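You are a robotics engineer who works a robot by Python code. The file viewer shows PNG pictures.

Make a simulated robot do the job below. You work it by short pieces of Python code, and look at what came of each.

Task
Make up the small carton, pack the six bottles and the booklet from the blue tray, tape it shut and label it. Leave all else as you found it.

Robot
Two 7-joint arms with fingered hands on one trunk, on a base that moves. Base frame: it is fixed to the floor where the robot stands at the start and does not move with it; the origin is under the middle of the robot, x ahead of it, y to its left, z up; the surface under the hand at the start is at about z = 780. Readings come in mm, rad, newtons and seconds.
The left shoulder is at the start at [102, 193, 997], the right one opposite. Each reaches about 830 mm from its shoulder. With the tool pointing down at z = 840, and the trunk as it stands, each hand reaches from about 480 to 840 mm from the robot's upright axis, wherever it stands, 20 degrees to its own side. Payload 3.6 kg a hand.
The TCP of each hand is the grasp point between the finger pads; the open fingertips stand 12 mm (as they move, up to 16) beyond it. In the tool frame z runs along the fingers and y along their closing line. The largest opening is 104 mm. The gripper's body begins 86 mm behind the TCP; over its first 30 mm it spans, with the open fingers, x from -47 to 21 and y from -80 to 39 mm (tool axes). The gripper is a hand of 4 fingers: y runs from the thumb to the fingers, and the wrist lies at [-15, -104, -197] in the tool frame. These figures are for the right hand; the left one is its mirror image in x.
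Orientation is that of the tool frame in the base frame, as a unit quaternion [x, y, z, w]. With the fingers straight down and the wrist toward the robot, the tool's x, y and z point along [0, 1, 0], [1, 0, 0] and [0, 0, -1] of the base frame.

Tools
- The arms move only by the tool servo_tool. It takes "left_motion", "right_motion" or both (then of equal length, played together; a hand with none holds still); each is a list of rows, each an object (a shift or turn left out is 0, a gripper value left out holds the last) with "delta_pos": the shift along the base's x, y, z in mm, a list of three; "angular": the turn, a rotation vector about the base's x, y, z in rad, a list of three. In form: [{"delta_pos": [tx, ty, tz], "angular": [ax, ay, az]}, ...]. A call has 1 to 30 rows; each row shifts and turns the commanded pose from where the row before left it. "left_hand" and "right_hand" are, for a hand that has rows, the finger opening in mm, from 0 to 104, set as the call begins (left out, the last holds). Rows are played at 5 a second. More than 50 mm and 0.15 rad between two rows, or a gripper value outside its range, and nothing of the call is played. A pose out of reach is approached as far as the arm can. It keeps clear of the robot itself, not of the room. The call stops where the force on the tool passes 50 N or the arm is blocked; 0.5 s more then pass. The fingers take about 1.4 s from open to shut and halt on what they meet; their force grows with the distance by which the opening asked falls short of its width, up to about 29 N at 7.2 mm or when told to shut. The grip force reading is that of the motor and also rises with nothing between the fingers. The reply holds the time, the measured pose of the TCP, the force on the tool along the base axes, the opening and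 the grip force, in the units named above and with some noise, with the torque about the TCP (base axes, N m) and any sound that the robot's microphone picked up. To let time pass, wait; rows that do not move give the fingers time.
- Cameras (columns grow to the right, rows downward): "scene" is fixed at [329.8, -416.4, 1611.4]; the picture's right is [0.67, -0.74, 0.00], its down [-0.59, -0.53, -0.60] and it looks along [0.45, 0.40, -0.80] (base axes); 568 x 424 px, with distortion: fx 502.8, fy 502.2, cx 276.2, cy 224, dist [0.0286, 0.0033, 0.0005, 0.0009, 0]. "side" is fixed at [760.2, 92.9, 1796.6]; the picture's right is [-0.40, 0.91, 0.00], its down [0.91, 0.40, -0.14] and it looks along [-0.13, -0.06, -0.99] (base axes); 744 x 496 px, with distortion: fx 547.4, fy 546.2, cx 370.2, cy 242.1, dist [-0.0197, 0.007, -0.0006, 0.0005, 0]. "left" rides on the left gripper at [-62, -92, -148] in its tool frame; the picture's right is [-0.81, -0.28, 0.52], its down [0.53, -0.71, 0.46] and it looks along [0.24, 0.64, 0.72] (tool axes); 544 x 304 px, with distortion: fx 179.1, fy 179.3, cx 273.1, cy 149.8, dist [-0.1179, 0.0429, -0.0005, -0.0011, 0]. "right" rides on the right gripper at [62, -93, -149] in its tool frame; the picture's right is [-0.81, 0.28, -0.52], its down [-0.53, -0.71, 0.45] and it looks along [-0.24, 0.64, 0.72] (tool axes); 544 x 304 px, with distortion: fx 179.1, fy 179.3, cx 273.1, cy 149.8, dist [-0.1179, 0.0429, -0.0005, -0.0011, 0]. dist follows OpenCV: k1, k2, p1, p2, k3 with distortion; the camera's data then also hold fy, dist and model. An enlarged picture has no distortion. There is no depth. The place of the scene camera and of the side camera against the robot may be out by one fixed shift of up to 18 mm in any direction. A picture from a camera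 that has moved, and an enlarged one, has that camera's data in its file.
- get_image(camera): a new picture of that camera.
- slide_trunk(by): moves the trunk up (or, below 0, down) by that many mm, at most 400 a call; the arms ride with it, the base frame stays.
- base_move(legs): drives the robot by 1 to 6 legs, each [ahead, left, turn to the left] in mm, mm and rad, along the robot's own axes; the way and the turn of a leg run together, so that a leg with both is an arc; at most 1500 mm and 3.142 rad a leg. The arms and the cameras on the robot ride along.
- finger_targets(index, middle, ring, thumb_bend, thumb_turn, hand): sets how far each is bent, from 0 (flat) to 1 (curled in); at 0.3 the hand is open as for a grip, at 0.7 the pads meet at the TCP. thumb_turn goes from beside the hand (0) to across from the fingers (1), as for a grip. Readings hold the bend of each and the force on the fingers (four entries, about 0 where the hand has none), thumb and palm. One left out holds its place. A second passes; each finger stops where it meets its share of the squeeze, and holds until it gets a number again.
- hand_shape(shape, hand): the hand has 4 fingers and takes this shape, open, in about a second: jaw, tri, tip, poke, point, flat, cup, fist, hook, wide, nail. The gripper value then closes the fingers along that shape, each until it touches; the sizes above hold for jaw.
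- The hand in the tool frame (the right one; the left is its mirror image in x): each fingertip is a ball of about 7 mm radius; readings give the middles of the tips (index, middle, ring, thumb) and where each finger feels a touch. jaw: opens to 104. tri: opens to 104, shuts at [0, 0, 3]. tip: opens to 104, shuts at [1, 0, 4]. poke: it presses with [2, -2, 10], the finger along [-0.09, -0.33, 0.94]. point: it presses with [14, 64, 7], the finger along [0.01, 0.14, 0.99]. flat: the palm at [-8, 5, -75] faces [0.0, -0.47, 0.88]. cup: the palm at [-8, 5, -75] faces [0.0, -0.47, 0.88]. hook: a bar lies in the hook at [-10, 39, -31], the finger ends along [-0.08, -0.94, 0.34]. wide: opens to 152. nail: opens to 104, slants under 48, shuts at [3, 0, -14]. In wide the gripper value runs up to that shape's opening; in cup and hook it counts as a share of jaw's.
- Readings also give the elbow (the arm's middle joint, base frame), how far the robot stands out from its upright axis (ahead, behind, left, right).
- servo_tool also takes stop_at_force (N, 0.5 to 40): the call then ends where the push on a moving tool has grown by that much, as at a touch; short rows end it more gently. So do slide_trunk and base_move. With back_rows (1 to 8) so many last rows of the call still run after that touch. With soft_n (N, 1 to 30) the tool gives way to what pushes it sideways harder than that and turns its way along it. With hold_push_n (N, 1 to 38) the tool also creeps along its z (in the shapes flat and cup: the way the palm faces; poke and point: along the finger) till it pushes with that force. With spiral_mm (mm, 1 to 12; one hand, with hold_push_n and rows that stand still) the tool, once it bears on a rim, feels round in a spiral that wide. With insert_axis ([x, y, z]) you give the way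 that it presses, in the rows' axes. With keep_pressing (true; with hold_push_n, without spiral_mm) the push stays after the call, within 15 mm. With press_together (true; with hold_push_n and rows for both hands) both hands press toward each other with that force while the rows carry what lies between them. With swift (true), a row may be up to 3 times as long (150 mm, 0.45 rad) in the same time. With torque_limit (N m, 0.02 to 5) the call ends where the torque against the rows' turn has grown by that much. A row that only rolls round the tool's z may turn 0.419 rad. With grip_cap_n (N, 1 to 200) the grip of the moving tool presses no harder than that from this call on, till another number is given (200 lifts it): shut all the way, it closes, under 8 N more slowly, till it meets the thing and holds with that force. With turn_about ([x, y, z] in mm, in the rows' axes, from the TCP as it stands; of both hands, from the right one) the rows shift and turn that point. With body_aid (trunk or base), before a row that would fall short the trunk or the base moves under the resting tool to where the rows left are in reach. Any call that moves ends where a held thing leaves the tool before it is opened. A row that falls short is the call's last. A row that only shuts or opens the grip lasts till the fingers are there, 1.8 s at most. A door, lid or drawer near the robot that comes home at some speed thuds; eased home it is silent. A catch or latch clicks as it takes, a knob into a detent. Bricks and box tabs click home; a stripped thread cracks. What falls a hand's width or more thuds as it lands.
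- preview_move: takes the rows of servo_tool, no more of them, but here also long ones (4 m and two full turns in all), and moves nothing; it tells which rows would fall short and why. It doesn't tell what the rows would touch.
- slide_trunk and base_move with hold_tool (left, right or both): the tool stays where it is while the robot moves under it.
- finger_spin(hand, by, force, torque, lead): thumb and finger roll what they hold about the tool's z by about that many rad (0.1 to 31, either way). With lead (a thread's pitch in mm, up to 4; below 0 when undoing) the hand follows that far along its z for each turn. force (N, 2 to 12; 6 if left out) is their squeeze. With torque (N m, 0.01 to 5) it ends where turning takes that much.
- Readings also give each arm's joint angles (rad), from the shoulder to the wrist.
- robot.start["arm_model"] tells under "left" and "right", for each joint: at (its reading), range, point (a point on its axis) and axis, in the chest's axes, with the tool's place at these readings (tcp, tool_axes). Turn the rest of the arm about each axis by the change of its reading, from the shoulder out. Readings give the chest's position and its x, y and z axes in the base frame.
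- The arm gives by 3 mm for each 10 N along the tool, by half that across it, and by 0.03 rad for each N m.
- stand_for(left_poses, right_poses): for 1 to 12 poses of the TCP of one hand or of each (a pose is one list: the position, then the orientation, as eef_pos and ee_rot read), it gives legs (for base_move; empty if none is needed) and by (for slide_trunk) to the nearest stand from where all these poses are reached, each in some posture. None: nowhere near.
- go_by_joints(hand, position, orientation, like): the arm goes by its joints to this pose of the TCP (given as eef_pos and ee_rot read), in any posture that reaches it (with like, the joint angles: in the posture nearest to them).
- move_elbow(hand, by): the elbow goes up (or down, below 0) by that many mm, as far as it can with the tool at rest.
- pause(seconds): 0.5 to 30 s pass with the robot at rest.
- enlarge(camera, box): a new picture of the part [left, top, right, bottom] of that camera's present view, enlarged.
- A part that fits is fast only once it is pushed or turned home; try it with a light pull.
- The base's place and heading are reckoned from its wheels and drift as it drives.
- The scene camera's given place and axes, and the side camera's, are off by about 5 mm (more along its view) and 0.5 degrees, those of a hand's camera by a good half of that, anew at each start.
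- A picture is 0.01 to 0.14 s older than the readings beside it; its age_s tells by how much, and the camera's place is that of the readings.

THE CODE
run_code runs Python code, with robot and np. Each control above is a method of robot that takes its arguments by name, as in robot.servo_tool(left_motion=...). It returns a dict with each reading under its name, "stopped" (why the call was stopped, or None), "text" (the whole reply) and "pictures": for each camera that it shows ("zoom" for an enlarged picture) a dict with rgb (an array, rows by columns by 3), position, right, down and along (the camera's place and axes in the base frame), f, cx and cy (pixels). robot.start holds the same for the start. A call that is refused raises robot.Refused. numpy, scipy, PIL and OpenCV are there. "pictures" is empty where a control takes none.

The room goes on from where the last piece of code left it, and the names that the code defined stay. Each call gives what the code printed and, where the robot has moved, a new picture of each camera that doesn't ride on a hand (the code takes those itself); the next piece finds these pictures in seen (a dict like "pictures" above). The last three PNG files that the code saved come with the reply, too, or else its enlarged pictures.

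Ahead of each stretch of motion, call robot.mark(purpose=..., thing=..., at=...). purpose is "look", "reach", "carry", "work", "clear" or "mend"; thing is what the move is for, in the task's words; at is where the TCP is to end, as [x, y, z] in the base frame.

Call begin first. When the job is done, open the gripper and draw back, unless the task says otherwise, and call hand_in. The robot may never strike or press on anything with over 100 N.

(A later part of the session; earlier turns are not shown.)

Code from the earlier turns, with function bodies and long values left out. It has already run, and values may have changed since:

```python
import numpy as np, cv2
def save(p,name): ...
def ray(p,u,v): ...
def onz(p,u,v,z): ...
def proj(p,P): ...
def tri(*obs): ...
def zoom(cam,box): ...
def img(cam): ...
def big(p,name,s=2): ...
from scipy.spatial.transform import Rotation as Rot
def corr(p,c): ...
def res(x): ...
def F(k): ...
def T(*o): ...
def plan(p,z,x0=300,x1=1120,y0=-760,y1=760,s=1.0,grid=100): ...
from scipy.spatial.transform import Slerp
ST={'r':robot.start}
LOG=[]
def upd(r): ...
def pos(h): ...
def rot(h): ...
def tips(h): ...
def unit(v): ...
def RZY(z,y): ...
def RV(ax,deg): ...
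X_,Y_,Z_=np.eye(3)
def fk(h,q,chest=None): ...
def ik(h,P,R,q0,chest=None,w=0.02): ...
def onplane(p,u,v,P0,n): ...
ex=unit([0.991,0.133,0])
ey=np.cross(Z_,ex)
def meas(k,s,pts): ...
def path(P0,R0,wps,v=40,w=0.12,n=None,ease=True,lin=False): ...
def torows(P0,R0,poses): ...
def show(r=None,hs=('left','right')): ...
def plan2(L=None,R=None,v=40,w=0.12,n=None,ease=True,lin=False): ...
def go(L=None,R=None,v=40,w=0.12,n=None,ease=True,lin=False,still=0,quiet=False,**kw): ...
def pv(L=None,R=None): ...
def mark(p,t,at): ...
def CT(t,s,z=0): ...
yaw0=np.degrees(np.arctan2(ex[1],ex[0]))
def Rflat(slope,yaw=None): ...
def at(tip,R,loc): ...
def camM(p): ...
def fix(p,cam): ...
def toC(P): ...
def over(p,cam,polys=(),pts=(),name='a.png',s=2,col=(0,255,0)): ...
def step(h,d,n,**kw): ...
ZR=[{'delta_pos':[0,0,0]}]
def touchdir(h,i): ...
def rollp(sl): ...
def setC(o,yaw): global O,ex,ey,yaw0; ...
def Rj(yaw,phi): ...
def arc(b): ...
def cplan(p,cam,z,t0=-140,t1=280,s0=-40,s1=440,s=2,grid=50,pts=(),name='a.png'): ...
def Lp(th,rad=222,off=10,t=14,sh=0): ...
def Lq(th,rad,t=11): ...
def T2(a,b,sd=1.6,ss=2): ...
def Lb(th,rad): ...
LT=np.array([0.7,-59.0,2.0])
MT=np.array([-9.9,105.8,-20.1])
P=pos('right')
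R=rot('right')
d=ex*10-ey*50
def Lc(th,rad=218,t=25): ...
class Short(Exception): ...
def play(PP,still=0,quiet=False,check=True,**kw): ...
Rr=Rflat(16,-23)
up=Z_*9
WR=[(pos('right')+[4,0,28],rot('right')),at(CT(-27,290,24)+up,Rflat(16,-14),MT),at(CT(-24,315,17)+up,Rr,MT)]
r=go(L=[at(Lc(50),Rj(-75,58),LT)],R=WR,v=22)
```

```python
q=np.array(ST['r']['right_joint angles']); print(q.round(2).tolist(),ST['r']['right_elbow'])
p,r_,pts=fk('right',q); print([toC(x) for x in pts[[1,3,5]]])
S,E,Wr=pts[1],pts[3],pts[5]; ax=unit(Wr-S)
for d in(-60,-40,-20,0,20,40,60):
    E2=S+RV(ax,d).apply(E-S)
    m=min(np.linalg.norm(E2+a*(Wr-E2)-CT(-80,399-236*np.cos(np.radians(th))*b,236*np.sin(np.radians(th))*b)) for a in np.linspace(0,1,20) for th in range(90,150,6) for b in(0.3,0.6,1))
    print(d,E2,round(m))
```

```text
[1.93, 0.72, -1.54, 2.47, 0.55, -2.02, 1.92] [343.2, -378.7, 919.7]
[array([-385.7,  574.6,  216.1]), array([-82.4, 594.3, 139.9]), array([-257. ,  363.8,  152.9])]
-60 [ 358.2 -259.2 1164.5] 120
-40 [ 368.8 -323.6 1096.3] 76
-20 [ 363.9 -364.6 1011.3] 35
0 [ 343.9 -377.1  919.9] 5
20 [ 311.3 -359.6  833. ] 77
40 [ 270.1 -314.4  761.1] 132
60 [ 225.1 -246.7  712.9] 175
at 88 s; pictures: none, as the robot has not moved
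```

```python
def chest_at(x,y,hd,dz=0):
    b=ST['r']['robot x, y, heading']; R0=RV(Z_,np.degrees(b[2])).as_matrix(); R1=RV(Z_,hd).as_matrix()
    cp=R0.T@(np.array(ST['r']['chest position'])-[b[0],b[1],0]); ca=R0.T@np.array(ST['r']['chest axes']).T
    return R1@cp+[x,y,dz],R1@ca
for hd,bx,by in[(-25,0,0),(-28,0,-40)]:
    ch=chest_at(bx,by,hd)
    q,e,a,pts=ik('right',pos('right'),rot('right'),np.array(ST['r']['right_joint angles']),ch); print(hd,np.round(q,2).tolist(),round(e,1),pts[3],toC(pts[3]))
    q=np.array(ST['r']['left_joint angles'])
    for th,ph in[(50,58),(90,58),(120,45),(146,25)]:
        q,e,a,pts=ik('left',*at(Lc(th),Rj(-80,ph),LT),q,ch); print('  L',np.round(q,2).tolist(),round(e,1),pts[3],pts[5])
```

```text
-25 [2.1, 0.19, -1.68, 2.12, 0.61, -1.78, 1.83] 0.0 [ 278.5 -373.5  949.5] [-138.7  627.6  169.5]
  L [1.67, 0.92, -0.5, 1.28, 2.39, -0.93, -1.1] 0.0 [442.  274.5 910.2] [ 690.4  170.4 1016.1]
  L [1.81, 0.88, -0.71, 1.65, 2.06, -0.57, -0.63] 0.0 [456.7 254.5 928.5] [ 612.7   53.9 1067.1]
  L [1.96, 0.68, -0.91, 1.73, 1.44, -0.65, -0.02] 0.0 [479.8 187.6 943.8] [ 555.6  -56.5 1079.5]
  L [2.07, 0.42, -1.11, 1.59, 1.26, -0.89, 0.16] 0.0 [485.5 103.9 960.2] [ 524.  -163.1 1065.2]
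-28 [2.1, -0.0, -1.68, 2.01, 0.63, -1.8, 1.85] 0.0 [ 287.  -374.8  950. ] [-131.  624.  170.]
  L [1.53, 1.05, -0.34, 1.28, 2.44, -1.02, -1.12] 0.0 [433.4 251.  910.3] [ 690.4  170.4 1016.1]
  L [1.65, 1.03, -0.51, 1.71, 2.14, -0.63, -0.67] 0.0 [444.5 238.3 920.4] [ 612.6   53.9 1067.1]
  L [1.83, 0.84, -0.74, 1.85, 1.5, -0.71, -0.06] 0.0 [474.1 176.3 928.1] [ 555.6  -56.5 1079.5]
  L [1.96, 0.59, -0.97, 1.76, 1.25, -0.97, 0.17] 0.0 [490.1  94.7 937.9] [ 524.  -163.1 1065.2]
at 88 s; pictures: none, as the robot has not moved
```

```python
mark('mend','carton',pos('right'))
r=upd(robot.base_move(legs=[[-55,-10,-0.44]],hold_tool='both')); show(r); print(r['robot x, y, heading'],r['right_elbow'],toC(r['right_elbow']),r['right_joint angles'],r['left_joint angles'],r['chest position'])
print([toC(p) for p in tips('right')],toC(tips('left')[3]))
z=zoom('side',[230,60,480,300]); over(z,'side',[[CT(-80,401,1),CT(240,401,1)]],list(tips('right'))+list(tips('left')),'a.png',1.5)
```

```text
t 93.0 stopped: None
l pos [714.6 -62.9 999.6] F [-0.5 -0.6  0.2] T [0.01, 0.03, 0.01] gap 103.5 grip 0.0 ff [0.0, 0.1, 0.0, 0.0, 0.0, 0.0]
r pos [ 454.1 -135.2  754.7] F [0.2 0.  0.8] T [-0.07, -0.13, 0.0] gap 0.1 grip 0.1 ff [0.0, 1.7, 0.1, 0.1, 0.1, 0.1]
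   right_touch [None, [-11.4, 105.7, -13.6], None, None]
[-57.1, 1.9, -0.455] [219.8, -362.6, 922.6] [-193.6  651.1  142.6] [1.998, 0.141, -1.555, 1.892, 0.541, -1.709, 1.623] [1.871, 0.866, -0.728, 0.995, 2.501, -0.929, -1.251] [20.4, -34.4, 1008.1]
[array([-36.1, 304.3,  13.7]), array([-22.3, 324.9,   9.9]), array([-28. , 348.7,  14.1]), array([-83.6, 284. ,  29.9])] [ 29.8 107.7 168.1]
at 93 s; pictures: scene, side, a.png
```

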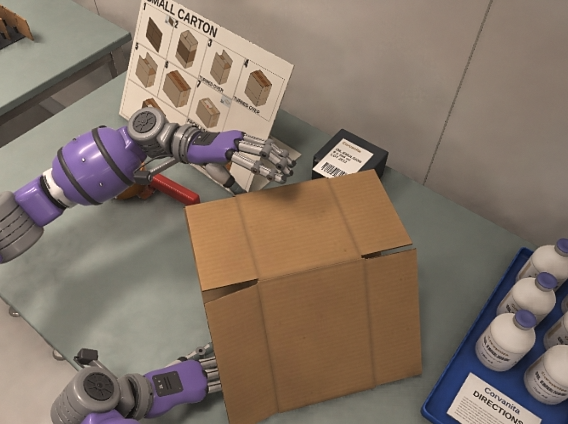

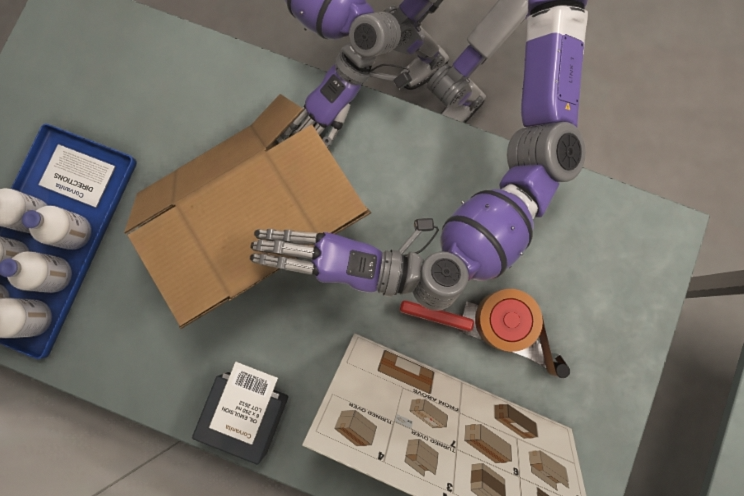

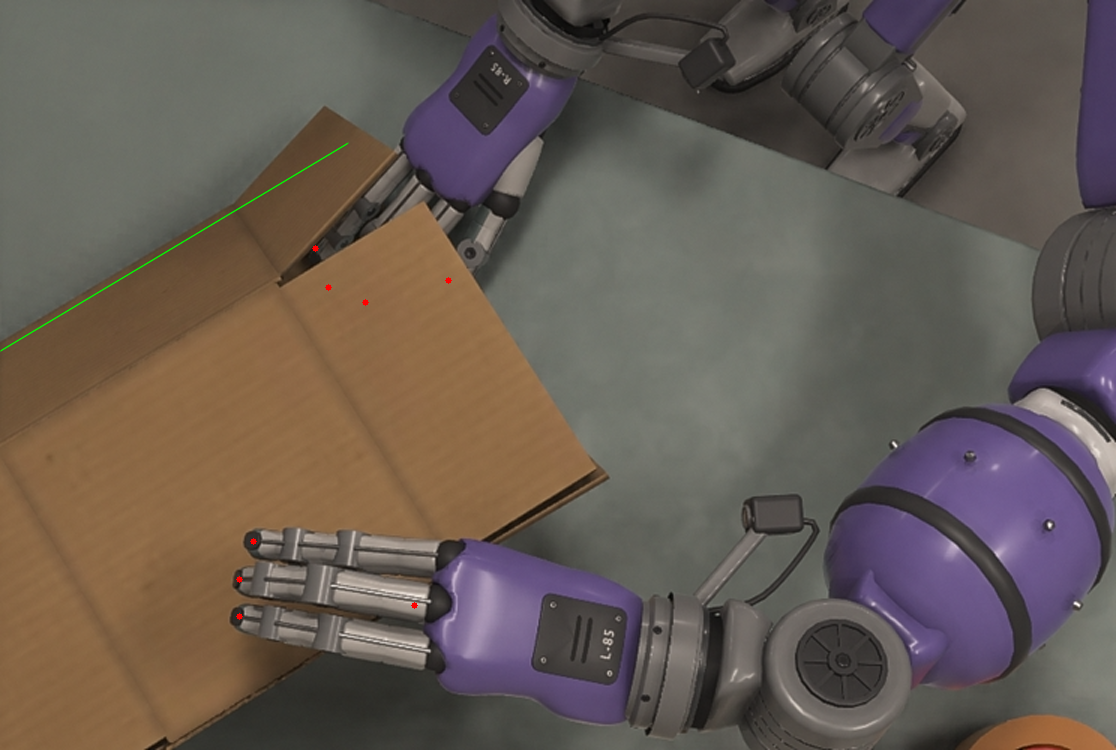

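```python
mark('work','carton',pos('right'))
r=upd(robot.servo_tool(right_motion=[{'delta_pos':[0,0,-4]}]*2+ZR*3,hold_push_n=18,keep_pressing=True)); show(r,('right',))
W=[at(Lc(th,rad),Rj(-78,ph),LT) for th,rad,ph in[(60,217,58),(75,217,58),(90,217,57),(105,217,52),(120,217,44)]]
mark('work','carton',at(Lc(145,217),Rj(-78,26),LT)[0])
r=go(L=W,v=26,w=0.1); show(r,('right',)); print(toC(tips('left')[3]),touchdir('left',3),[toC(p) for p in tips('right')])
big(img('right'),'b.png',1.6)
```

```text
t 94.5 stopped: None
r pos [ 451.7 -134.7  742.1] F [ 2.4 -1.1 14.6] T [-0.63, -1.05, -0.02] gap 0.1 grip 0.1 ff [3.0, 6.8, 4.0, 0.0, 0.0, 0.1]
   left_mean force [0.22, -0.06, 0.24]
   right_mean force [0.38, -0.38, 11.8]
   right_touch [[11.5, 98.2, -22.1], [-10.9, 109.7, -21.4], [-32.7, 99.0, -23.0], None]
t 97.4 stopped: None
l pos [ 581.4 -268.5 1013.9] F [ 0.5  2.5 -0.8] T [0.06, -0.03, -0.06] gap 95.9 grip 0.0 ff [0.0, 0.1, 0.0, 0.1, 1.8, 0.0]
   left_touch [None, None, None, [-4.7, -59.8, 6.4]]
   right_touch [[11.0, 94.3, -18.2], [-11.0, 105.0, -15.4], [-33.0, 94.5, -17.8], None]
t 97.4 stopped: None
r pos [ 454.2 -135.4  746.8] F [ 2.2 -4.  19.3] T [-0.79, -1.43, -0.14] gap 95.9 grip 0.0 ff [3.2, 11.1, 4.7, 0.0, 0.0, 0.0]
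   left_touch [None, None, None, [-4.7, -59.8, 6.4]]
   right_touch [[11.0, 94.3, -18.2], [-11.0, 105.0, -15.4], [-33.0, 94.5, -17.8], None]
[ 26.2 343.3 192.8] [-2.   5.3 -5.2] [array([-40.3, 306.5,  10.2]), array([-25.7, 327.4,   9.6]), array([-32.2, 351.1,   9.9]), array([-86.7, 285.1,  25.2])]
at 98 s; pictures: scene, side, b.png
```

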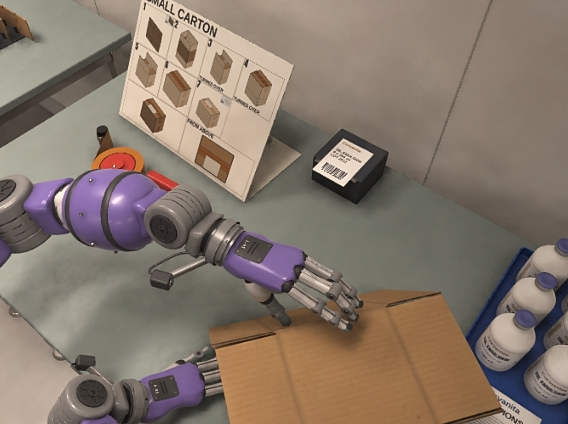

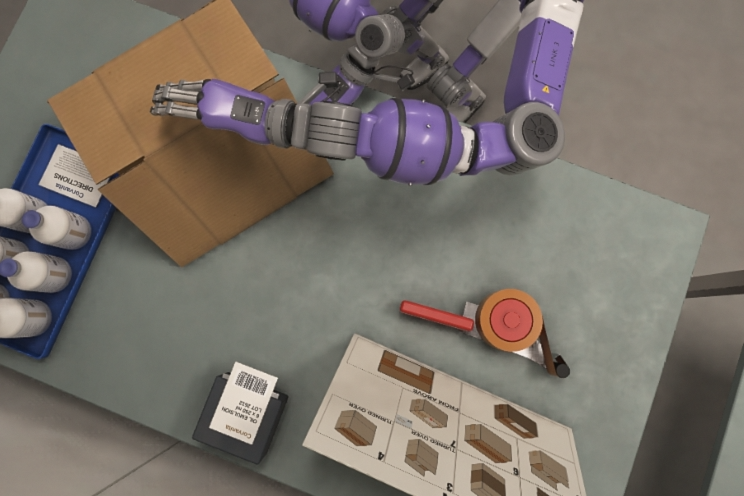

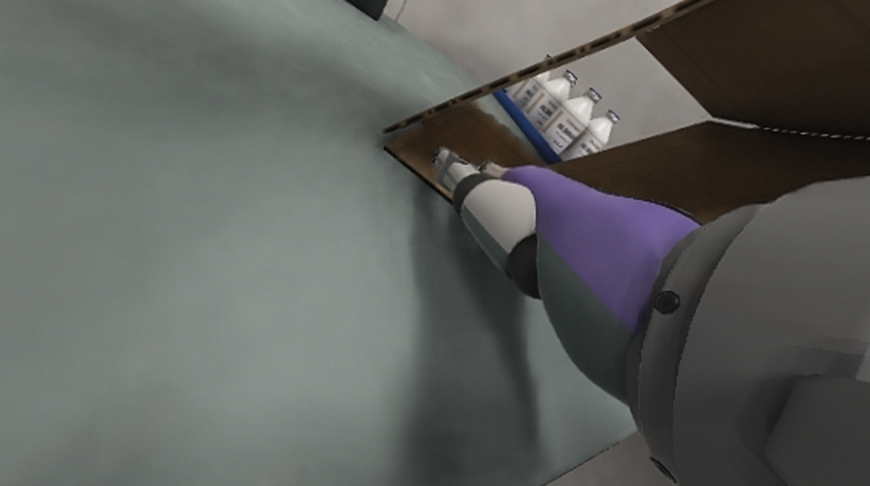

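```python
W=[at(Lc(th,rad),Rj(-78,ph),LT) for th,rad,ph in[(133,217,35),(146,217,26)]]
r=go(L=W,v=20,w=0.1,still=5); show(r,('right',)); print(toC(tips('left')[3]),touchdir('left',3),[toC(p) for p in tips('right')])
big(img('right'),'b.png',1.6)
```

```text
t 102.7 stopped: None
l pos [ 544.7 -330.8  955.9] F [13.   9.6 37.3] T [2.46, -0.53, -0.76] gap 97.4 grip 0.0 ff [0.0, 0.0, 0.1, 0.0, 38.5, 0.0]
   left_mean force [8.61, 11.96, 37.38]
   left_touch [None, None, None, [13.4, -64.1, 3.1]]
   right_mean force [2.01, -4.47, 19.82]
   right_touch [[11.8, 96.2, -19.8], [-9.9, 106.1, -16.7], [-32.4, 95.6, -16.2], None]
   left off by [ 2.3  8.7 24.9] 3.8 deg
t 102.7 stopped: None
r pos [ 453.2 -133.8  747.7] F [ 2.8 -4.3 20.5] T [-0.84, -1.65, -0.28] gap 0.3 grip 0.0 ff [2.6, 17.2, 0.5, 0.0, 0.0, 0.0]
   left_mean force [8.61, 11.96, 37.38]
   left_touch [None, None, None, [13.4, -64.1, 3.1]]
   right_mean force [2.01, -4.47, 19.82]
   right_touch [[11.8, 96.2, -19.8], [-9.9, 106.1, -16.7], [-32.4, 95.6, -16.2], None]
[ 28.3 391.2 154.4] [ 0.7  1.8 -6.1] [array([-40.5, 305.5,  14.6]), array([-26.4, 326.4,  11.5]), array([-33.7, 349.2,  12. ]), array([-88.6, 284.9,  26.7])]
at 103 s; pictures: scene, side, b.png
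```

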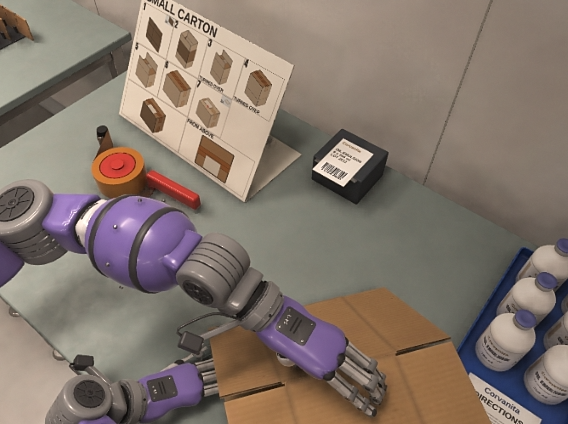

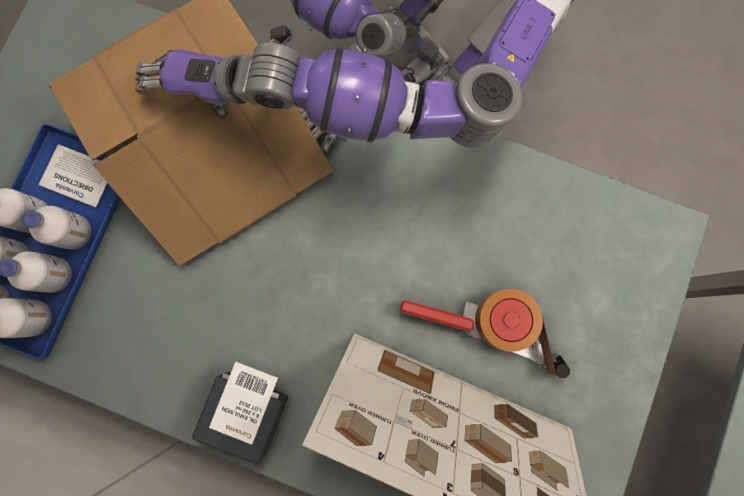

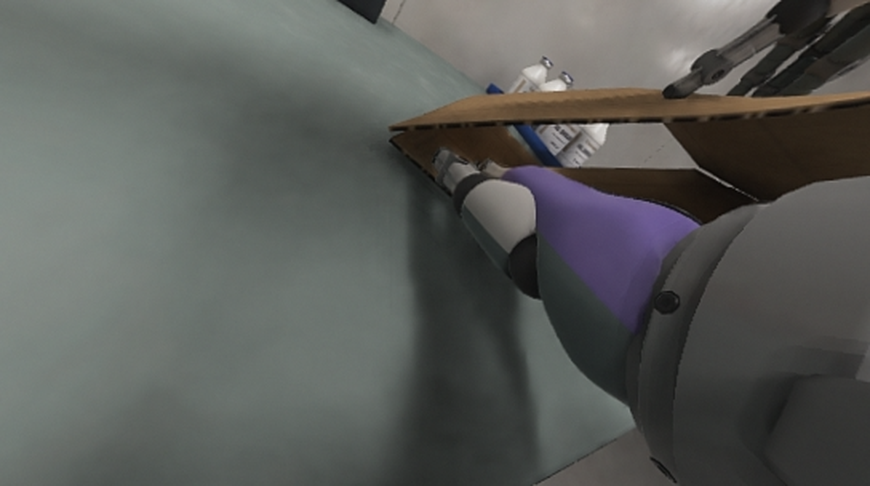

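```python
CMD={'left':at(Lc(146,217),Rj(-78,26),LT)}
def cur(h): return CMD.get(h) or (pos(h),rot(h))
def plan2(L=None,R=None,v=40,w=0.12,n=None,ease=True,lin=False):
    W={h:x for h,x in(('left',L),('right',R)) if x is not None}
    if n is None: n=max(len(path(*cur(h),x,v,w,None,ease,lin)) for h,x in W.items())
    return {h:path(*cur(h),x,v,w,n,ease,lin) for h,x in W.items()},n
def play(PP,still=0,quiet=False,check=True,**kw):
    rows={h:torows(*cur(h),p)+[{'delta_pos':[0,0,0]}]*still for h,p in PP.items()}; n=len(next(iter(rows.values())))
    k=int(np.ceil(n/30)); m=int(np.ceil(n/k))
    if check and 'body_aid' not in kw:
        idx=np.unique(np.round(np.linspace(0,n-still-1,min(30,n-still))).astype(int))
        t=robot.preview_move(**{h+'_motion':torows(*cur(h),[p[i] for i in idx]) for h,p in PP.items()})['text']
        if 'every row is in reach' not in t: print(t); raise Short('preview')
    for i in range(0,n,m):
        r=upd(robot.servo_tool(**{h+'_motion':x[i:i+m] for h,x in rows.items()},**kw))
        sh=[l for l in r['text'].split('\n') if 'out of reach' in l or 'short' in l]
        if r['stopped'] or sh: break
    if not quiet or sh: show(r,tuple(PP))
    for h,p in PP.items():
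        e=np.linalg.norm(pos(h)-p[-1][0]); a=np.degrees((rot(h)*p[-1][1].inv()).magnitude())
        if (e>3 or a>1.5) and not quiet: print('  ',h,'off by',(pos(h)-p[-1][0]).round(1),round(a,1),'deg')
        free=np.linalg.norm(r[h+'_contact_force'])<2.0
        if r['stopped'] or sh or free or 'hold_push_n' in kw or 'soft_n' in kw: CMD.pop(h,None)
        else: CMD[h]=p[-1]
    if sh: print(sh); raise Short('short')
    return r
W=[at(Lc(th,rad),Rj(-78,ph),LT) for th,rad,ph in[(133,217,35),(118,216,45),(100,214,54),(82,212,58),(72,208,58)]]
mark('clear','carton',W[-1][0])
r=go(L=W,v=26,w=0.1,still=2); show(r,('right',)); print(toC(tips('left')[3]),touchdir('left',3))
zs=zoom('scene',[100,110,440,424]); big(zs,'a.png',2)
zd=zoom('side',[70,40,400,350]); big(zd,'b.png',1.6)
```

```text
t 107.0 stopped: None
l pos [ 675.2 -115.6 1029.7] F [ 0.7 -0.6  0.9] T [0.03, -0.02, -0.02] gap 103.8 grip 0.0 ff [0.0, 0.0, 0.0, 0.0, 0.0, 0.0]
   left_mean force [0.0, -0.18, -0.03]
   right_mean force [0.18, -4.49, 17.12]
   right_touch [[10.7, 94.7, -18.8], [-10.8, 105.5, -15.8], [-32.3, 96.0, -18.5], None]
t 107.0 stopped: None
r pos [ 453.  -135.   745.2] F [-0.1 -4.  18.2] T [-0.76, -1.47, -0.34] gap 0.3 grip 0.0 ff [1.1, 16.1, 0.7, 0.0, 0.0, 0.1]
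   left_mean force [0.0, -0.18, -0.03]
   right_mean force [0.18, -4.49, 17.12]
   right_touch [[10.7, 94.7, -18.8], [-10.8, 105.5, -15.8], [-32.3, 96.0, -18.5], None]
[ 26.6 171.7 198.4] None
at 107 s; pictures: scene, side, a.png, b.png
```

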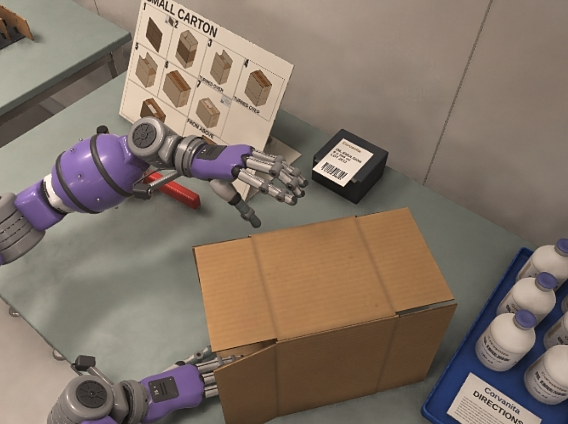

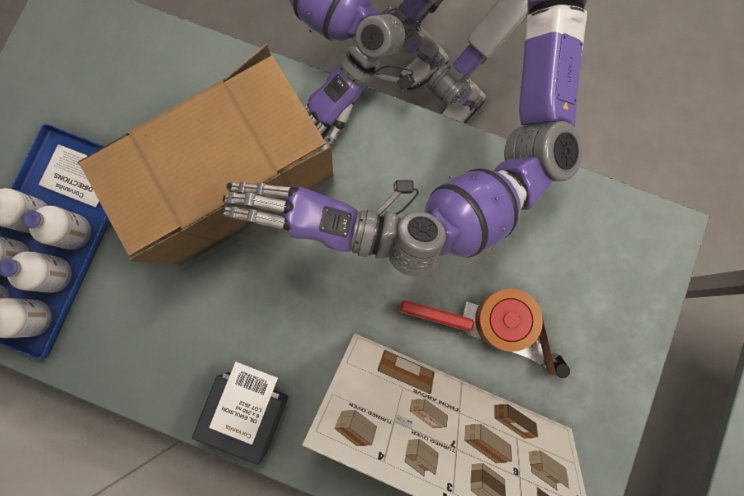

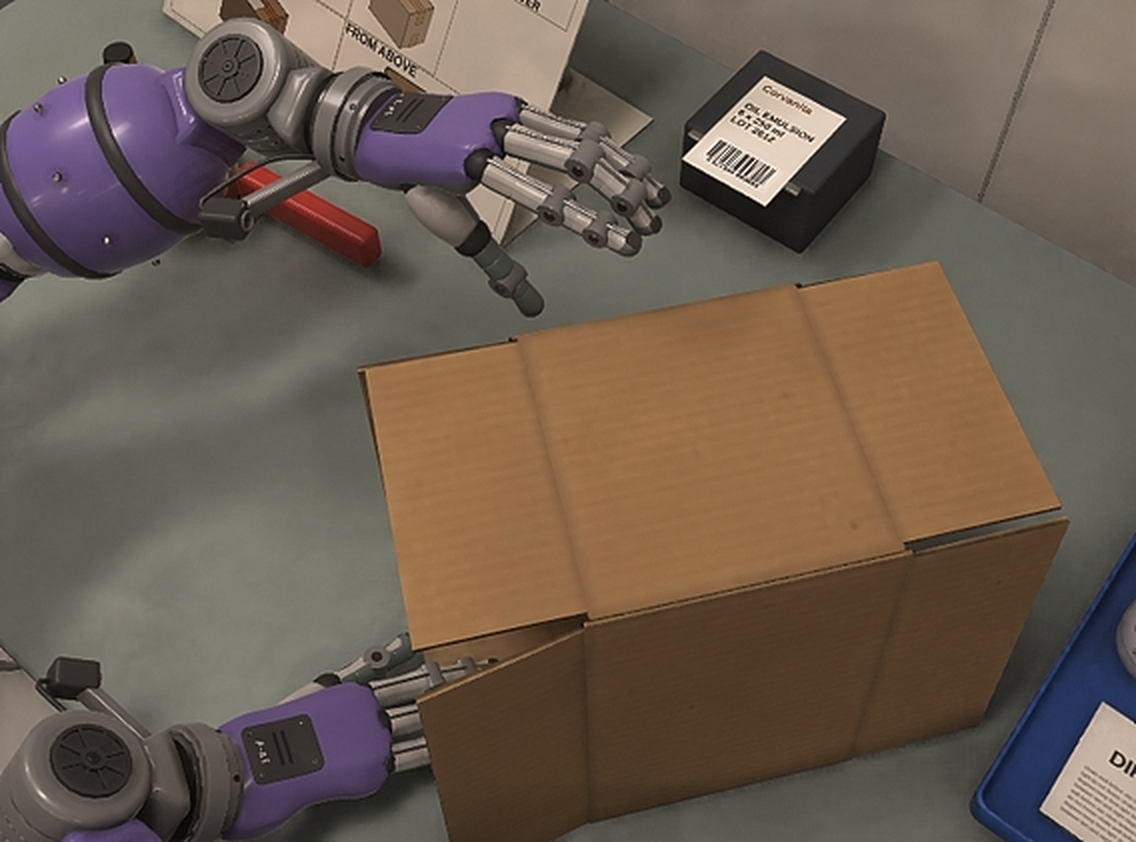

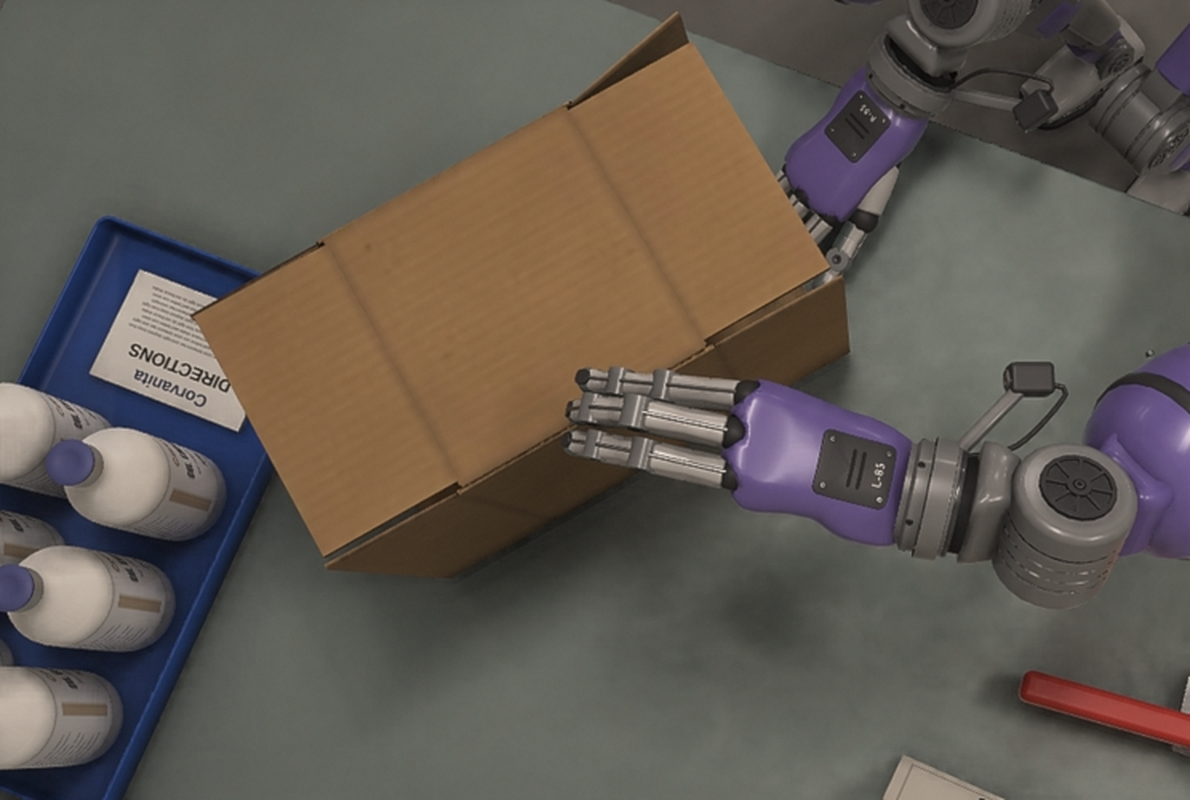

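```python
s_=fix(zs,'scene'); d_=fix(zd,'side')
Rn,Rf,Re=[onz(s_,u/2,v/2,781) for u,v in[(588,822),(855,757),(981,722)]]; print(Rn,Rf,Re)
Tn=T2((567,106),(585,625));Tf=T2((320,244),(906,553));Ln=T2((708,346),(515,341));Lf=T2((459,490),(799,288)); print(Tn,Tf,Ln,Lf)
a=Re-Rn; yw=np.degrees(np.arctan2(a[1],a[0])); a=Lf[0]-Ln[0]; yw2=np.degrees(np.arctan2(a[1],a[0])); print(yw,yw2)
setC((0,0),(yw+yw2)/2); setC(Rn+ey*401,yaw0)
print([toC(p) for p in(Tn[0],Tf[0],Ln[0],Lf[0])]); print([toC(p) for p in tips('right')],toC(tips('left')[3]))
print('centre',CT(81,318,118))
```

```text
[ 513.3 -265.2  781. ] [ 650.6 -361.4  781. ] [ 720.6 -407.4  781. ]
(array([ 527.7, -249.3, 1014.2]), [0.0, 0.0]) (array([ 658.7, -340.8, 1014.3]), [0.7, 0.7]) (array([ 623.7, -113.8, 1015.1]), [0.1, 0.1]) (array([ 754.4, -205.7, 1014.5]), [0.5, 0.5])
-34.442554414154216 -35.12696237586518
[array([  2.7, 379.7, 234.2]), array([162.5, 380.2, 234.3]), array([  4.4, 213.7, 235.1]), array([164.1, 214.6, 234.5])]
[array([-38.4, 301.9,   9.9]), array([-23.3, 321.9,   7.9]), array([-29.6, 343.9,   9.9]), array([-86. , 281.4,  23.7])] [ 25.8 165.  198.4]
centre [ 627.2 -243.3  898. ]
at 107 s; pictures: none, as the robot has not moved
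```

```python
JT={'right':np.array([[6,58.4,2.5],[-11,58.8,4],[-28,59.5,0],[0.5,-59,2]]),'left':np.array([[-6.2,58.4,1.9],[11.2,58.9,3.3],[27.3,60.1,-0.4],[0.7,-59,2]])}
def handpts(h,P,R,tp=None):
    sx=1 if h=='right' else -1
    tp=JT[h] if tp is None else tp
    pts=[(p,8) for p in tp]+[([sx*62,-93,-149],24),([-sx*15,-104,-197],58),([-sx*12,-60,-140],42),([-sx*12,10,-90],36),([0,-50,-60],19),([-sx*11,55,-40],25)]
    return [(P+R.apply(np.array(p,float)),r) for p,r in pts]
def boxdist(P,lo,hi):
    c=toC(P); d=np.maximum(np.maximum(np.array(lo)-c,c-np.array(hi)),0); return np.linalg.norm(d)
def RJ(h,psi,gam=55,e1=None):
    e1=ex if e1 is None else e1; e2=np.cross(Z_,e1); inw=e2 if h=='right' else -e2
    p,g=np.radians([psi,gam]); y=np.cos(p)*e1+np.sin(p)*Z_; w=np.sin(p)*e1-np.cos(p)*Z_
    return RZY(np.cos(g)*w+np.sin(g)*inw, y-0.03*inw)
FT=np.array(ST['r']['right_fingertips'],float)
CMD['right']=(pos('right')+[-3,0,-9],RV(ey,3)*rot('right'))
WR=[at(CT(-32,322,24),Rflat(19,-21),MT),at(CT(-80,325,50),Rflat(24,-12),MT),at(CT(-128,370,95),Rflat(32,12),MT),at(CT(-130,455,135),Rflat(30,32),MT)]
WL=[(pos('left')+ey*45+Z_*-10,rot('left')),(CT(70,150,175),RJ('left',52)),(CT(81,178,125),RJ('left',50))]
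PP,n=plan2(WL,WR)
for i in range(n):
    print(i,min(round(boxdist(p,[-80,213,0],[243,401,237])-r) for p,r in handpts('left',*PP['left'][i])),[toC(p).round().tolist() for p in (PP['right'][i][0]+PP['right'][i][1].apply(FT))[[1,2]]])
mark('reach','carton',WL[-1][0])
r=play(PP)
r=upd(robot.hand_shape(shape='jaw',hand='right')); show(r); print(r['right_fingertips'],r['left_elbow'],r['right_elbow'])
```

```text
0 53 [[-26.0, 323.0, 13.0], [-32.0, 345.0, 15.0]]
1 61 [[-46.0, 322.0, 36.0], [-49.0, 345.0, 39.0]]
2 60 [[-77.0, 325.0, 49.0], [-78.0, 347.0, 52.0]]
3 58 [[-95.0, 330.0, 62.0], [-94.0, 352.0, 66.0]]
4 56 [[-109.0, 340.0, 74.0], [-105.0, 362.0, 78.0]]
5 54 [[-118.0, 353.0, 84.0], [-112.0, 375.0, 89.0]]
6 52 [[-126.0, 368.0, 94.0], [-117.0, 389.0, 99.0]]
7 51 [[-132.0, 387.0, 107.0], [-121.0, 407.0, 112.0]]
8 44 [[-133.0, 413.0, 120.0], [-120.0, 432.0, 124.0]]
9 29 [[-131.0, 441.0, 130.0], [-116.0, 458.0, 135.0]]
10 22 [[-129.0, 454.0, 135.0], [-114.0, 471.0, 139.0]]
t 110.4 stopped: None
l pos [ 705.6 -127.   903.3] F [ 0.4 -0.2  0. ] T [-0.03, 0.01, -0.01] gap 103.8 grip 0.1 ff [0.0, 0.0, 0.1, 0.0, 0.0, 0.0]
r pos [ 278.9 -280.   896.5] F [-0.9  0.  -0.3] T [-0.03, -0.01, 0.0] gap 0.3 grip 0.0 ff [0.0, 0.0, 0.1, 0.0, 0.0, 0.0]
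   right off by [-1.3  3.4 -2.1] 1.3 deg
t 111.3 stopped: None
l pos [ 705.8 -127.   903.4] F [ 0.9 -0.8  0.4] T [-0.02, 0.0, -0.02] gap 103.8 grip 0.1 ff [0.0, 0.0, 0.0, 0.0, 0.0, 0.0]
r pos [ 279.  -280.   896.4] F [-0.5 -0.2  0.1] T [-0.01, 0.0, 0.0] gap 97.3 grip 0.0 ff [0.0, 0.0, 0.0, 0.0, 0.0, 0.0]
[[6.5, 59.7, 1.6], [-11.2, 64.3, 4.4], [-28.2, 63.9, -0.8], [8.3, -53.2, 3.5]] [403.3, 175.1, 874.9] [13.5, -522.2, 977.3]
at 111 s; pictures: scene, side
```

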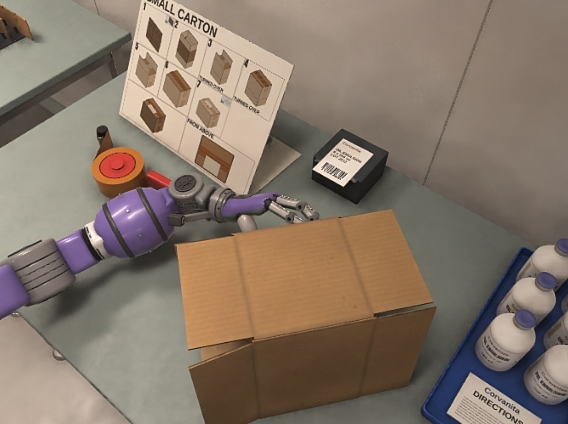

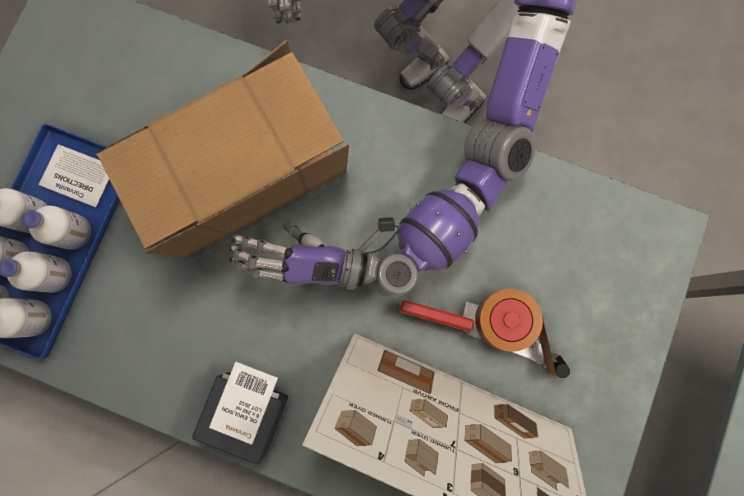

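```python
def tubepoly(th=85,sR=401):
    c,s_=np.cos(np.radians(th))*236,np.sin(np.radians(th))*236
    P=[]
    for t in(-78,2,162,243): P.append([CT(t,235,0),CT(t,sR,0),CT(t,sR-c,s_),CT(t,235-c,s_),CT(t,235,0)])
    for k in range(4): P.append([P[0][k],P[3][k]])
    return P
zs=zoom('scene',[150,190,460,424]); big(zs,'a.png',2)
zd=zoom('side',[70,30,400,280]); big(zd,'b.png',1.6)
```

```text
at 111 s; pictures: a.png, b.png
```

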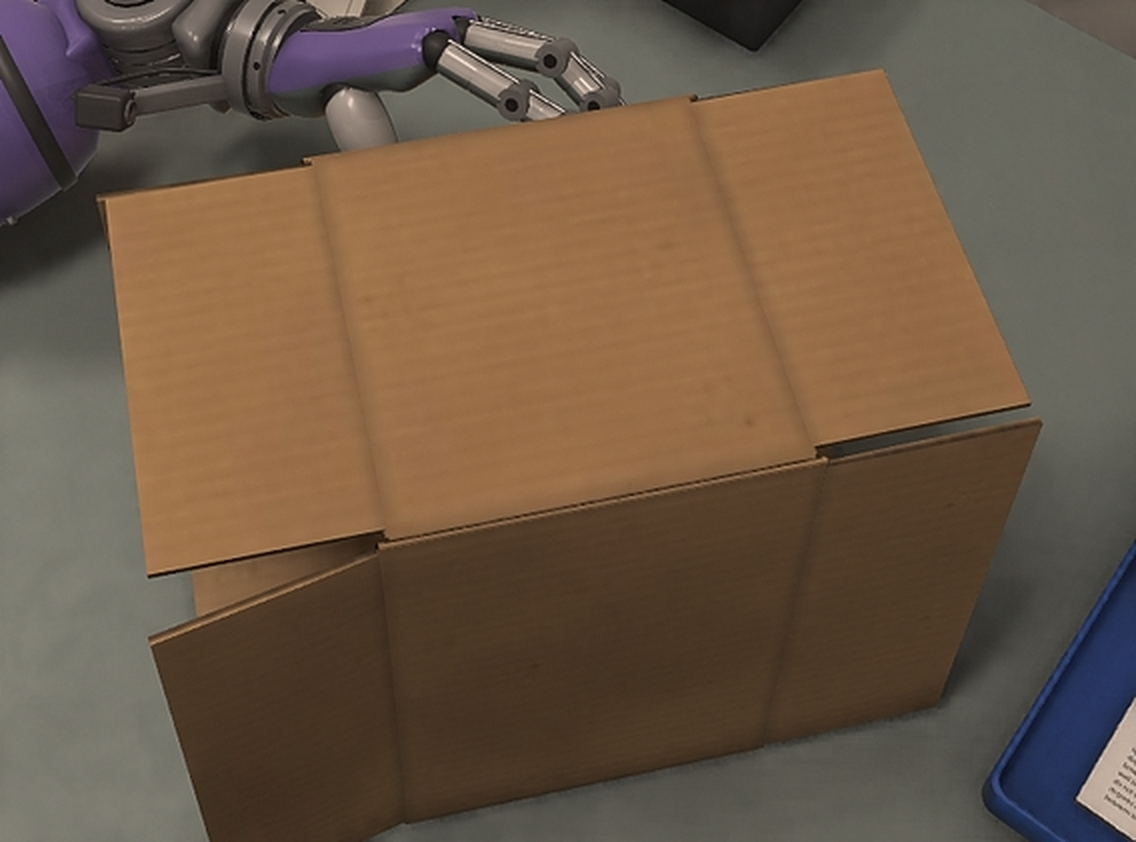

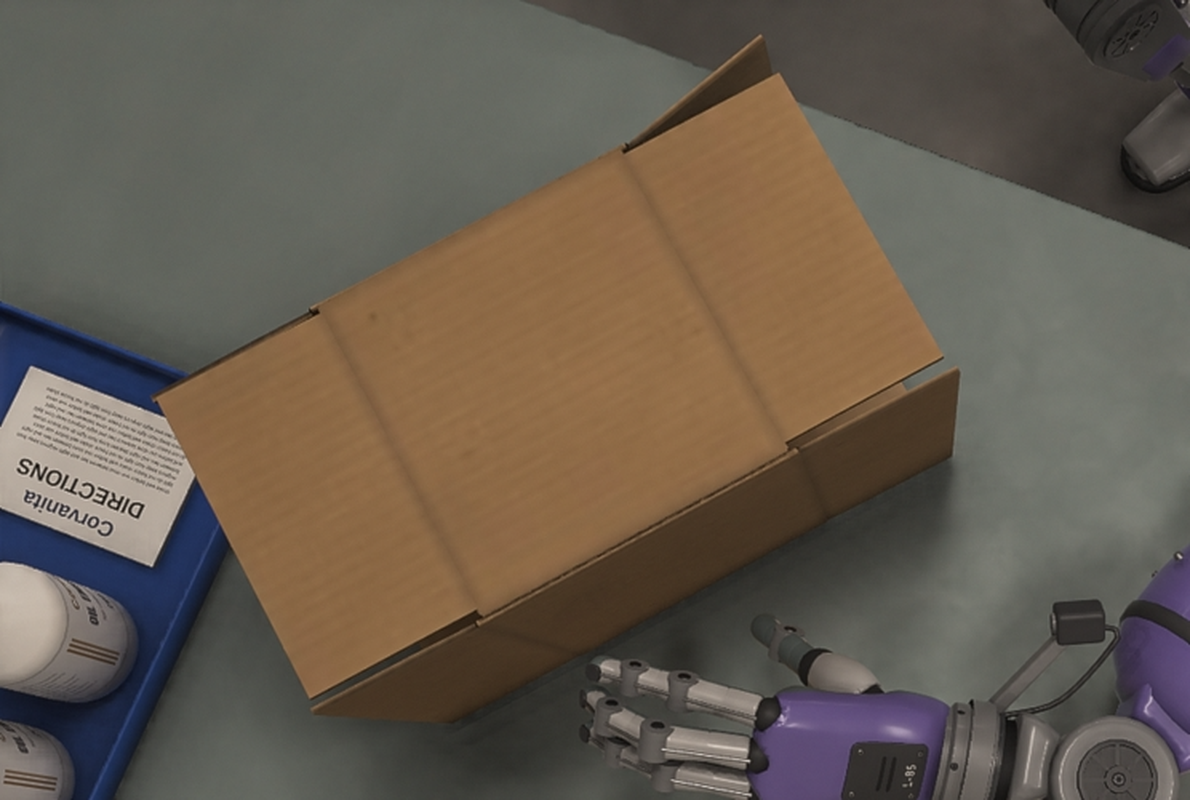

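```python
s_=fix(zs,'scene'); d_=fix(zd,'side')
Rn,Rf,Re=[onz(s_,u/2,v/2,781) for u,v in[(405,823),(763,745),(939,705)]]
Tn=T2((624,147),(380,545));Tf=T2((313,309),(826,459));Ln=T2((796,449),(305,161));Lf=T2((479,624),(694,96)); print(Tn,Tf,Ln,Lf)
a=Re-Rn; yw=np.degrees(np.arctan2(a[1],a[0])); a=Lf[0]-Ln[0]; yw2=np.degrees(np.arctan2(a[1],a[0])); print(yw,yw2)
setC((0,0),(yw+yw2)/2); setC(Rn+ey*401,yaw0)
print([toC(p) for p in(Tn[0],Tf[0],Ln[0],Lf[0])],CT(81,308,118))
def standposes(Cs,yawS,f):
    # rigid motion of the tube, f from 0 to 1
    C0=CT(82,308,118); e=f*f*(3-2*f)
    Rm=RV(Z_,(yawS-yaw0)*e)*RV(ey,90*np.clip((f-0.12)/0.8,0,1))
    ang=np.radians(90*np.clip((f-0.12)/0.8,0,1)); low=163*np.sin(ang)+119*np.cos(ang)
    C=C0+(np.array([Cs[0],Cs[1],0])-[C0[0],C0[1],0])*e; C[2]=780+low+22*min(1,f/0.1)
    return C,Rm,C0
ch=chest_at(84,6,-25)
for h,s in(('left',216),('right',399)):
    q=np.array(ST['r'][h+'_joint angles'])
    for f in(0,0.25,0.5,0.75,1):
        C,Rm,C0=standposes((550,-200),10,f)
        q,e,a,pts=ik(h,C+Rm.apply(CT(82,s,122)-C0),Rm*RJ(h,50),q,ch); print(h,f,np.round(q,2).tolist(),round(e,1),pts[3],pts[5])
WR=[(CT(-120,500,135),RJ('right',60,62)),(CT(10,455,125),RJ('right',52,58)),(CT(82,432,122),RJ('right',50))]
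WL=[(CT(82,183,122),RJ('left',50))]
PP,n=plan2(WL,WR)
print([min(round(boxdist(p,[-80,213,0],[243,401,237])-r) for p,r in handpts('right',*PP['right'][i])) for i in range(n)])
print([min(round(boxdist(p,[-78,400,0],[-30,425,237])-r) for p,r in handpts('right',*PP['right'][i])) for i in range(n)])
```

```text
(array([ 508.9, -225.7, 1014.8]), [0.4, 0.4]) (array([ 638.1, -322.2, 1015.7]), [0.9, 0.9]) (array([ 608.1,  -91.2, 1015.8]), [0.6, 0.6]) (array([ 738.5, -187.2, 1015.1]), [0.6, 0.6])
-36.18783384717898 -36.34519765078062
[array([  1.6, 374.4, 234.8]), array([162.8, 375.8, 235.7]), array([  2. , 207.3, 235.8]), array([163.9, 207.5, 235.1])] [ 612.2 -219.1  898. ]
left 0 [1.16, 0.86, -0.45, 1.84, 2.29, -0.41, -0.63] 0.0 [467.4 290.9 820.6] [650.1  76.9 888.6]
left 0.25 [1.21, 0.85, -0.26, 2.09, 1.31, -0.65, 0.63] 0.0 [476.  289.2 829.8] [604.5  81.3 985. ]
left 0.5 [1.55, 0.88, -0.33, 2.31, 1.09, -1.31, 1.54] 0.0 [517.5 275.8 887.7] [ 529.8   70.3 1091.2]
left 0.75 [1.83, 0.9, -0.51, 2.37, 1.31, -1.63, 2.21] 0.0 [537.2 268.1 939.1] [ 489.8   55.  1129.1]
left 1 [1.8, 0.97, -0.56, 2.39, 1.46, -1.57, 2.51] 0.0 [528.2 285.6 938.6] [ 494.4   55.3 1110.6]
right 0 [0.79, 0.26, -0.08, 2.3, 0.68, -0.66, 0.38] 0.0 [ 123.7 -311.8  700.8] [ 341.7 -343.4  888.6]
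right 0.25 [1.11, 0.36, -0.05, 2.28, 0.83, -1.09, 0.7] 0.0 [ 189.1 -374.1  745.3] [ 351.4 -374.4  985. ]
right 0.5 [1.58, 0.46, -0.14, 1.89, 1.3, -1.51, 0.89] 0.0 [ 256.4 -434.9  846.7] [ 411.3 -437.3 1091.3]
right 0.75 [1.94, 0.45, -0.48, 1.33, 1.65, -1.77, 0.85] 0.0 [ 298.5 -443.   938.3] [ 514.8 -465.7 1129.2]
right 1 [2.15, 0.39, -0.88, 0.96, 1.86, -1.89, 0.76] 0.0 [ 323.2 -426.7  990.9] [ 584.8 -458.  1110.7]
[88, 90, 92, 94, 92, 91, 90, 89, 88, 88, 87, 87, 87, 72, 60, 47, 35, 23, 18]
[67, 69, 71, 73, 72, 70, 69, 69, 68, 66, 65, 65, 64, 48, 38, 26, 22, 50, 58]
at 111 s; pictures: none, as the robot has not moved
```

```python
mark('reach','carton',WR[-1][0])
r=play(PP,right_hand=104); print(r['left_elbow'],r['right_elbow'])
r=upd(robot.move_elbow(hand='left',by=70)); print(r['left_elbow'],r['stopped'])
def basemove(x,y,hd,**kw):
    b=ST['r']['robot x, y, heading']; dth=np.radians(hd)-b[2]
    d=RV(Z_,-np.degrees(b[2]+dth/2)).apply([x-b[0],y-b[1],0])
    if abs(dth)>1e-3: d=d*(dth/2)/np.sin(dth/2)
    r=upd(robot.base_move(legs=[[float(d[0]),float(d[1]),float(dth)]],**kw)); CMD.clear(); show(r); print('base',r['robot x, y, heading'],r['left_elbow'],r['right_elbow']); return r
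r=basemove(84,6,-25,hold_tool='both')
print([toC(p) for p in tips('left')],[toC(p) for p in tips('right')])
over(img('left'),'left',tubepoly(83.7),[],'a.png',2); over(img('right'),'right',tubepoly(83.7),[],'b.png',2)
```

```text
right hand would fall short: row 6, 7, 8, 9 (row 6: joint 4 at its end (1 is at the shoulder); short by 2.0 mm and 0.052 rad; another posture of the arm reaches the last pose; with body_aid the robot looks for a place from which the rows are in reach)
left fingertips at the last pose, as now bent (base frame): [[713.0, -145.0, 949.0], [728.0, -145.0, 940.0], [743.0, -140.0, 933.0], [655.0, -99.0, 857.0]]
right fingertips at the last pose, as now bent (base frame): [[572.0, -338.0, 948.0], [577.0, -352.0, 939.0], [576.0, -368.0, 932.0], [512.0, -292.0, 860.0]]
Traceback (most recent call last):
  File "code57", line 3, in <module>
    r=play(PP,right_hand=104); print(r['left_elbow'],r['right_elbow'])
  File "code52", line 14, in play
    if 'every row is in reach' not in t: print(t); raise Short('preview')
                                                   ^^^^^^^^^^^^^^^^^^^^^^
Short: preview
at 111 s; pictures: scene, side
```

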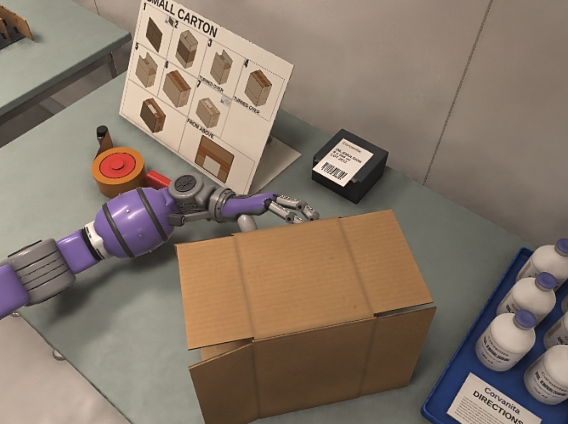

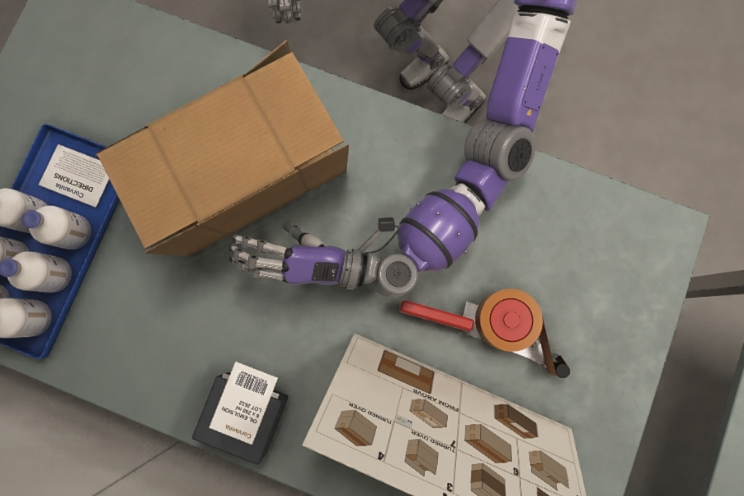

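```python
WR=[(CT(-50,492,132),Slerp([0,1],Rot.concatenate([rot('right'),RJ('right',50)]))(0.62)),(CT(30,455,125),RJ('right',50,57)),(CT(82,432,122),RJ('right',50))]
PP,n=plan2(WL,WR)
print([min(round(boxdist(p,[-78,400,0],[-30,425,237])-r) for p,r in handpts('right',*PP['right'][i])) for i in range(n)])
print([min(round(boxdist(p,[-80,213,0],[243,401,237])-r) for p,r in handpts('right',*PP['right'][i])) for i in range(n)])
mark('reach','carton',WR[-1][0])
r=play(PP,right_hand=104); print(r['left_elbow'],r['right_elbow'])
r=upd(robot.move_elbow(hand='left',by=70)); print(r['left_elbow'],r['stopped'])
def basemove(x,y,hd,**kw):
    b=ST['r']['robot x, y, heading']; dth=np.radians(hd)-b[2]
    d=RV(Z_,-np.degrees(b[2]+dth/2)).apply([x-b[0],y-b[1],0])
    if abs(dth)>1e-3: d=d*(dth/2)/np.sin(dth/2)
    r=upd(robot.base_move(legs=[[float(d[0]),float(d[1]),float(dth)]],**kw)); CMD.clear(); show(r); print('base',r['robot x, y, heading'],r['left_elbow'],r['right_elbow']); return r
r=basemove(84,6,-25,hold_tool='both')
print([toC(p) for p in tips('left')],[toC(p) for p in tips('right')])
over(img('left'),'left',tubepoly(83.7),[],'a.png',2); over(img('right'),'right',tubepoly(83.7),[],'b.png',2)
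```

```text
[62, 55, 50, 42, 37, 33, 29, 27, 33, 43, 49, 35, 28, 51, 58]
[83, 78, 73, 66, 61, 57, 53, 50, 47, 46, 46, 44, 41, 25, 18]
t 114.9 stopped: None
l pos [ 687.9 -118.2  902.8] F [ 0.8 -0.3  0.2] T [0.03, -0.01, 0.01] gap 103.8 grip 0.0 ff [0.1, 0.0, 0.0, 0.1, 0.1, 0.0]
r pos [ 541.7 -323.1  900.5] F [ 0.  -0.7 -0.2] T [-0.02, -0.01, -0.03] gap 101.1 grip 0.0 ff [0.0, 0.0, 0.1, 0.0, 0.1, 0.0]
   right off by [ 2.  -3.4 -1.5] 0.5 deg
[396.4, 193.1, 861.5] [56.4, -417.9, 783.2]
[389.1, 152.0, 836.7] stopped (left hand): the arm was blocked (forearm on something outside); the commanded pose is now the measured one
t 117.8 stopped: stopped in leg 1: the robot was blocked (the scanner: something stands in an arm's way); the commanded pose is now the measured one
l pos [ 686.6 -117.7  903.8] F [-0.2  0.2 -1.5] T [-0.03, 0.01, -0.03] gap 103.8 grip 0.0 ff [0.0, 0.0, 0.1, 0.0, 0.0, 0.0]
r pos [ 540.9 -322.6  900.6] F [ 0.  -0.9 -0.2] T [0.01, 0.01, 0.0] gap 101.1 grip 0.0 ff [0.0, 0.0, 0.0, 0.0, 0.0, 0.0]
base [-57.1, 2.0, -0.455] [389.2, 152.9, 838.8] [57.0, -421.2, 782.7]
[array([116.2, 187. , 170.6]), array([128.5, 178.8, 161.6]), array([136.8, 165.7, 154.8]), array([ 43., 184.,  78.])] [array([120.9, 428.3, 166.8]), array([130.5, 436.8, 158.3]), array([141.2, 450.4, 151.2]), array([ 46.1, 431.7,  74.2])]
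at 118 s; pictures: scene, side, a.png, b.png
```

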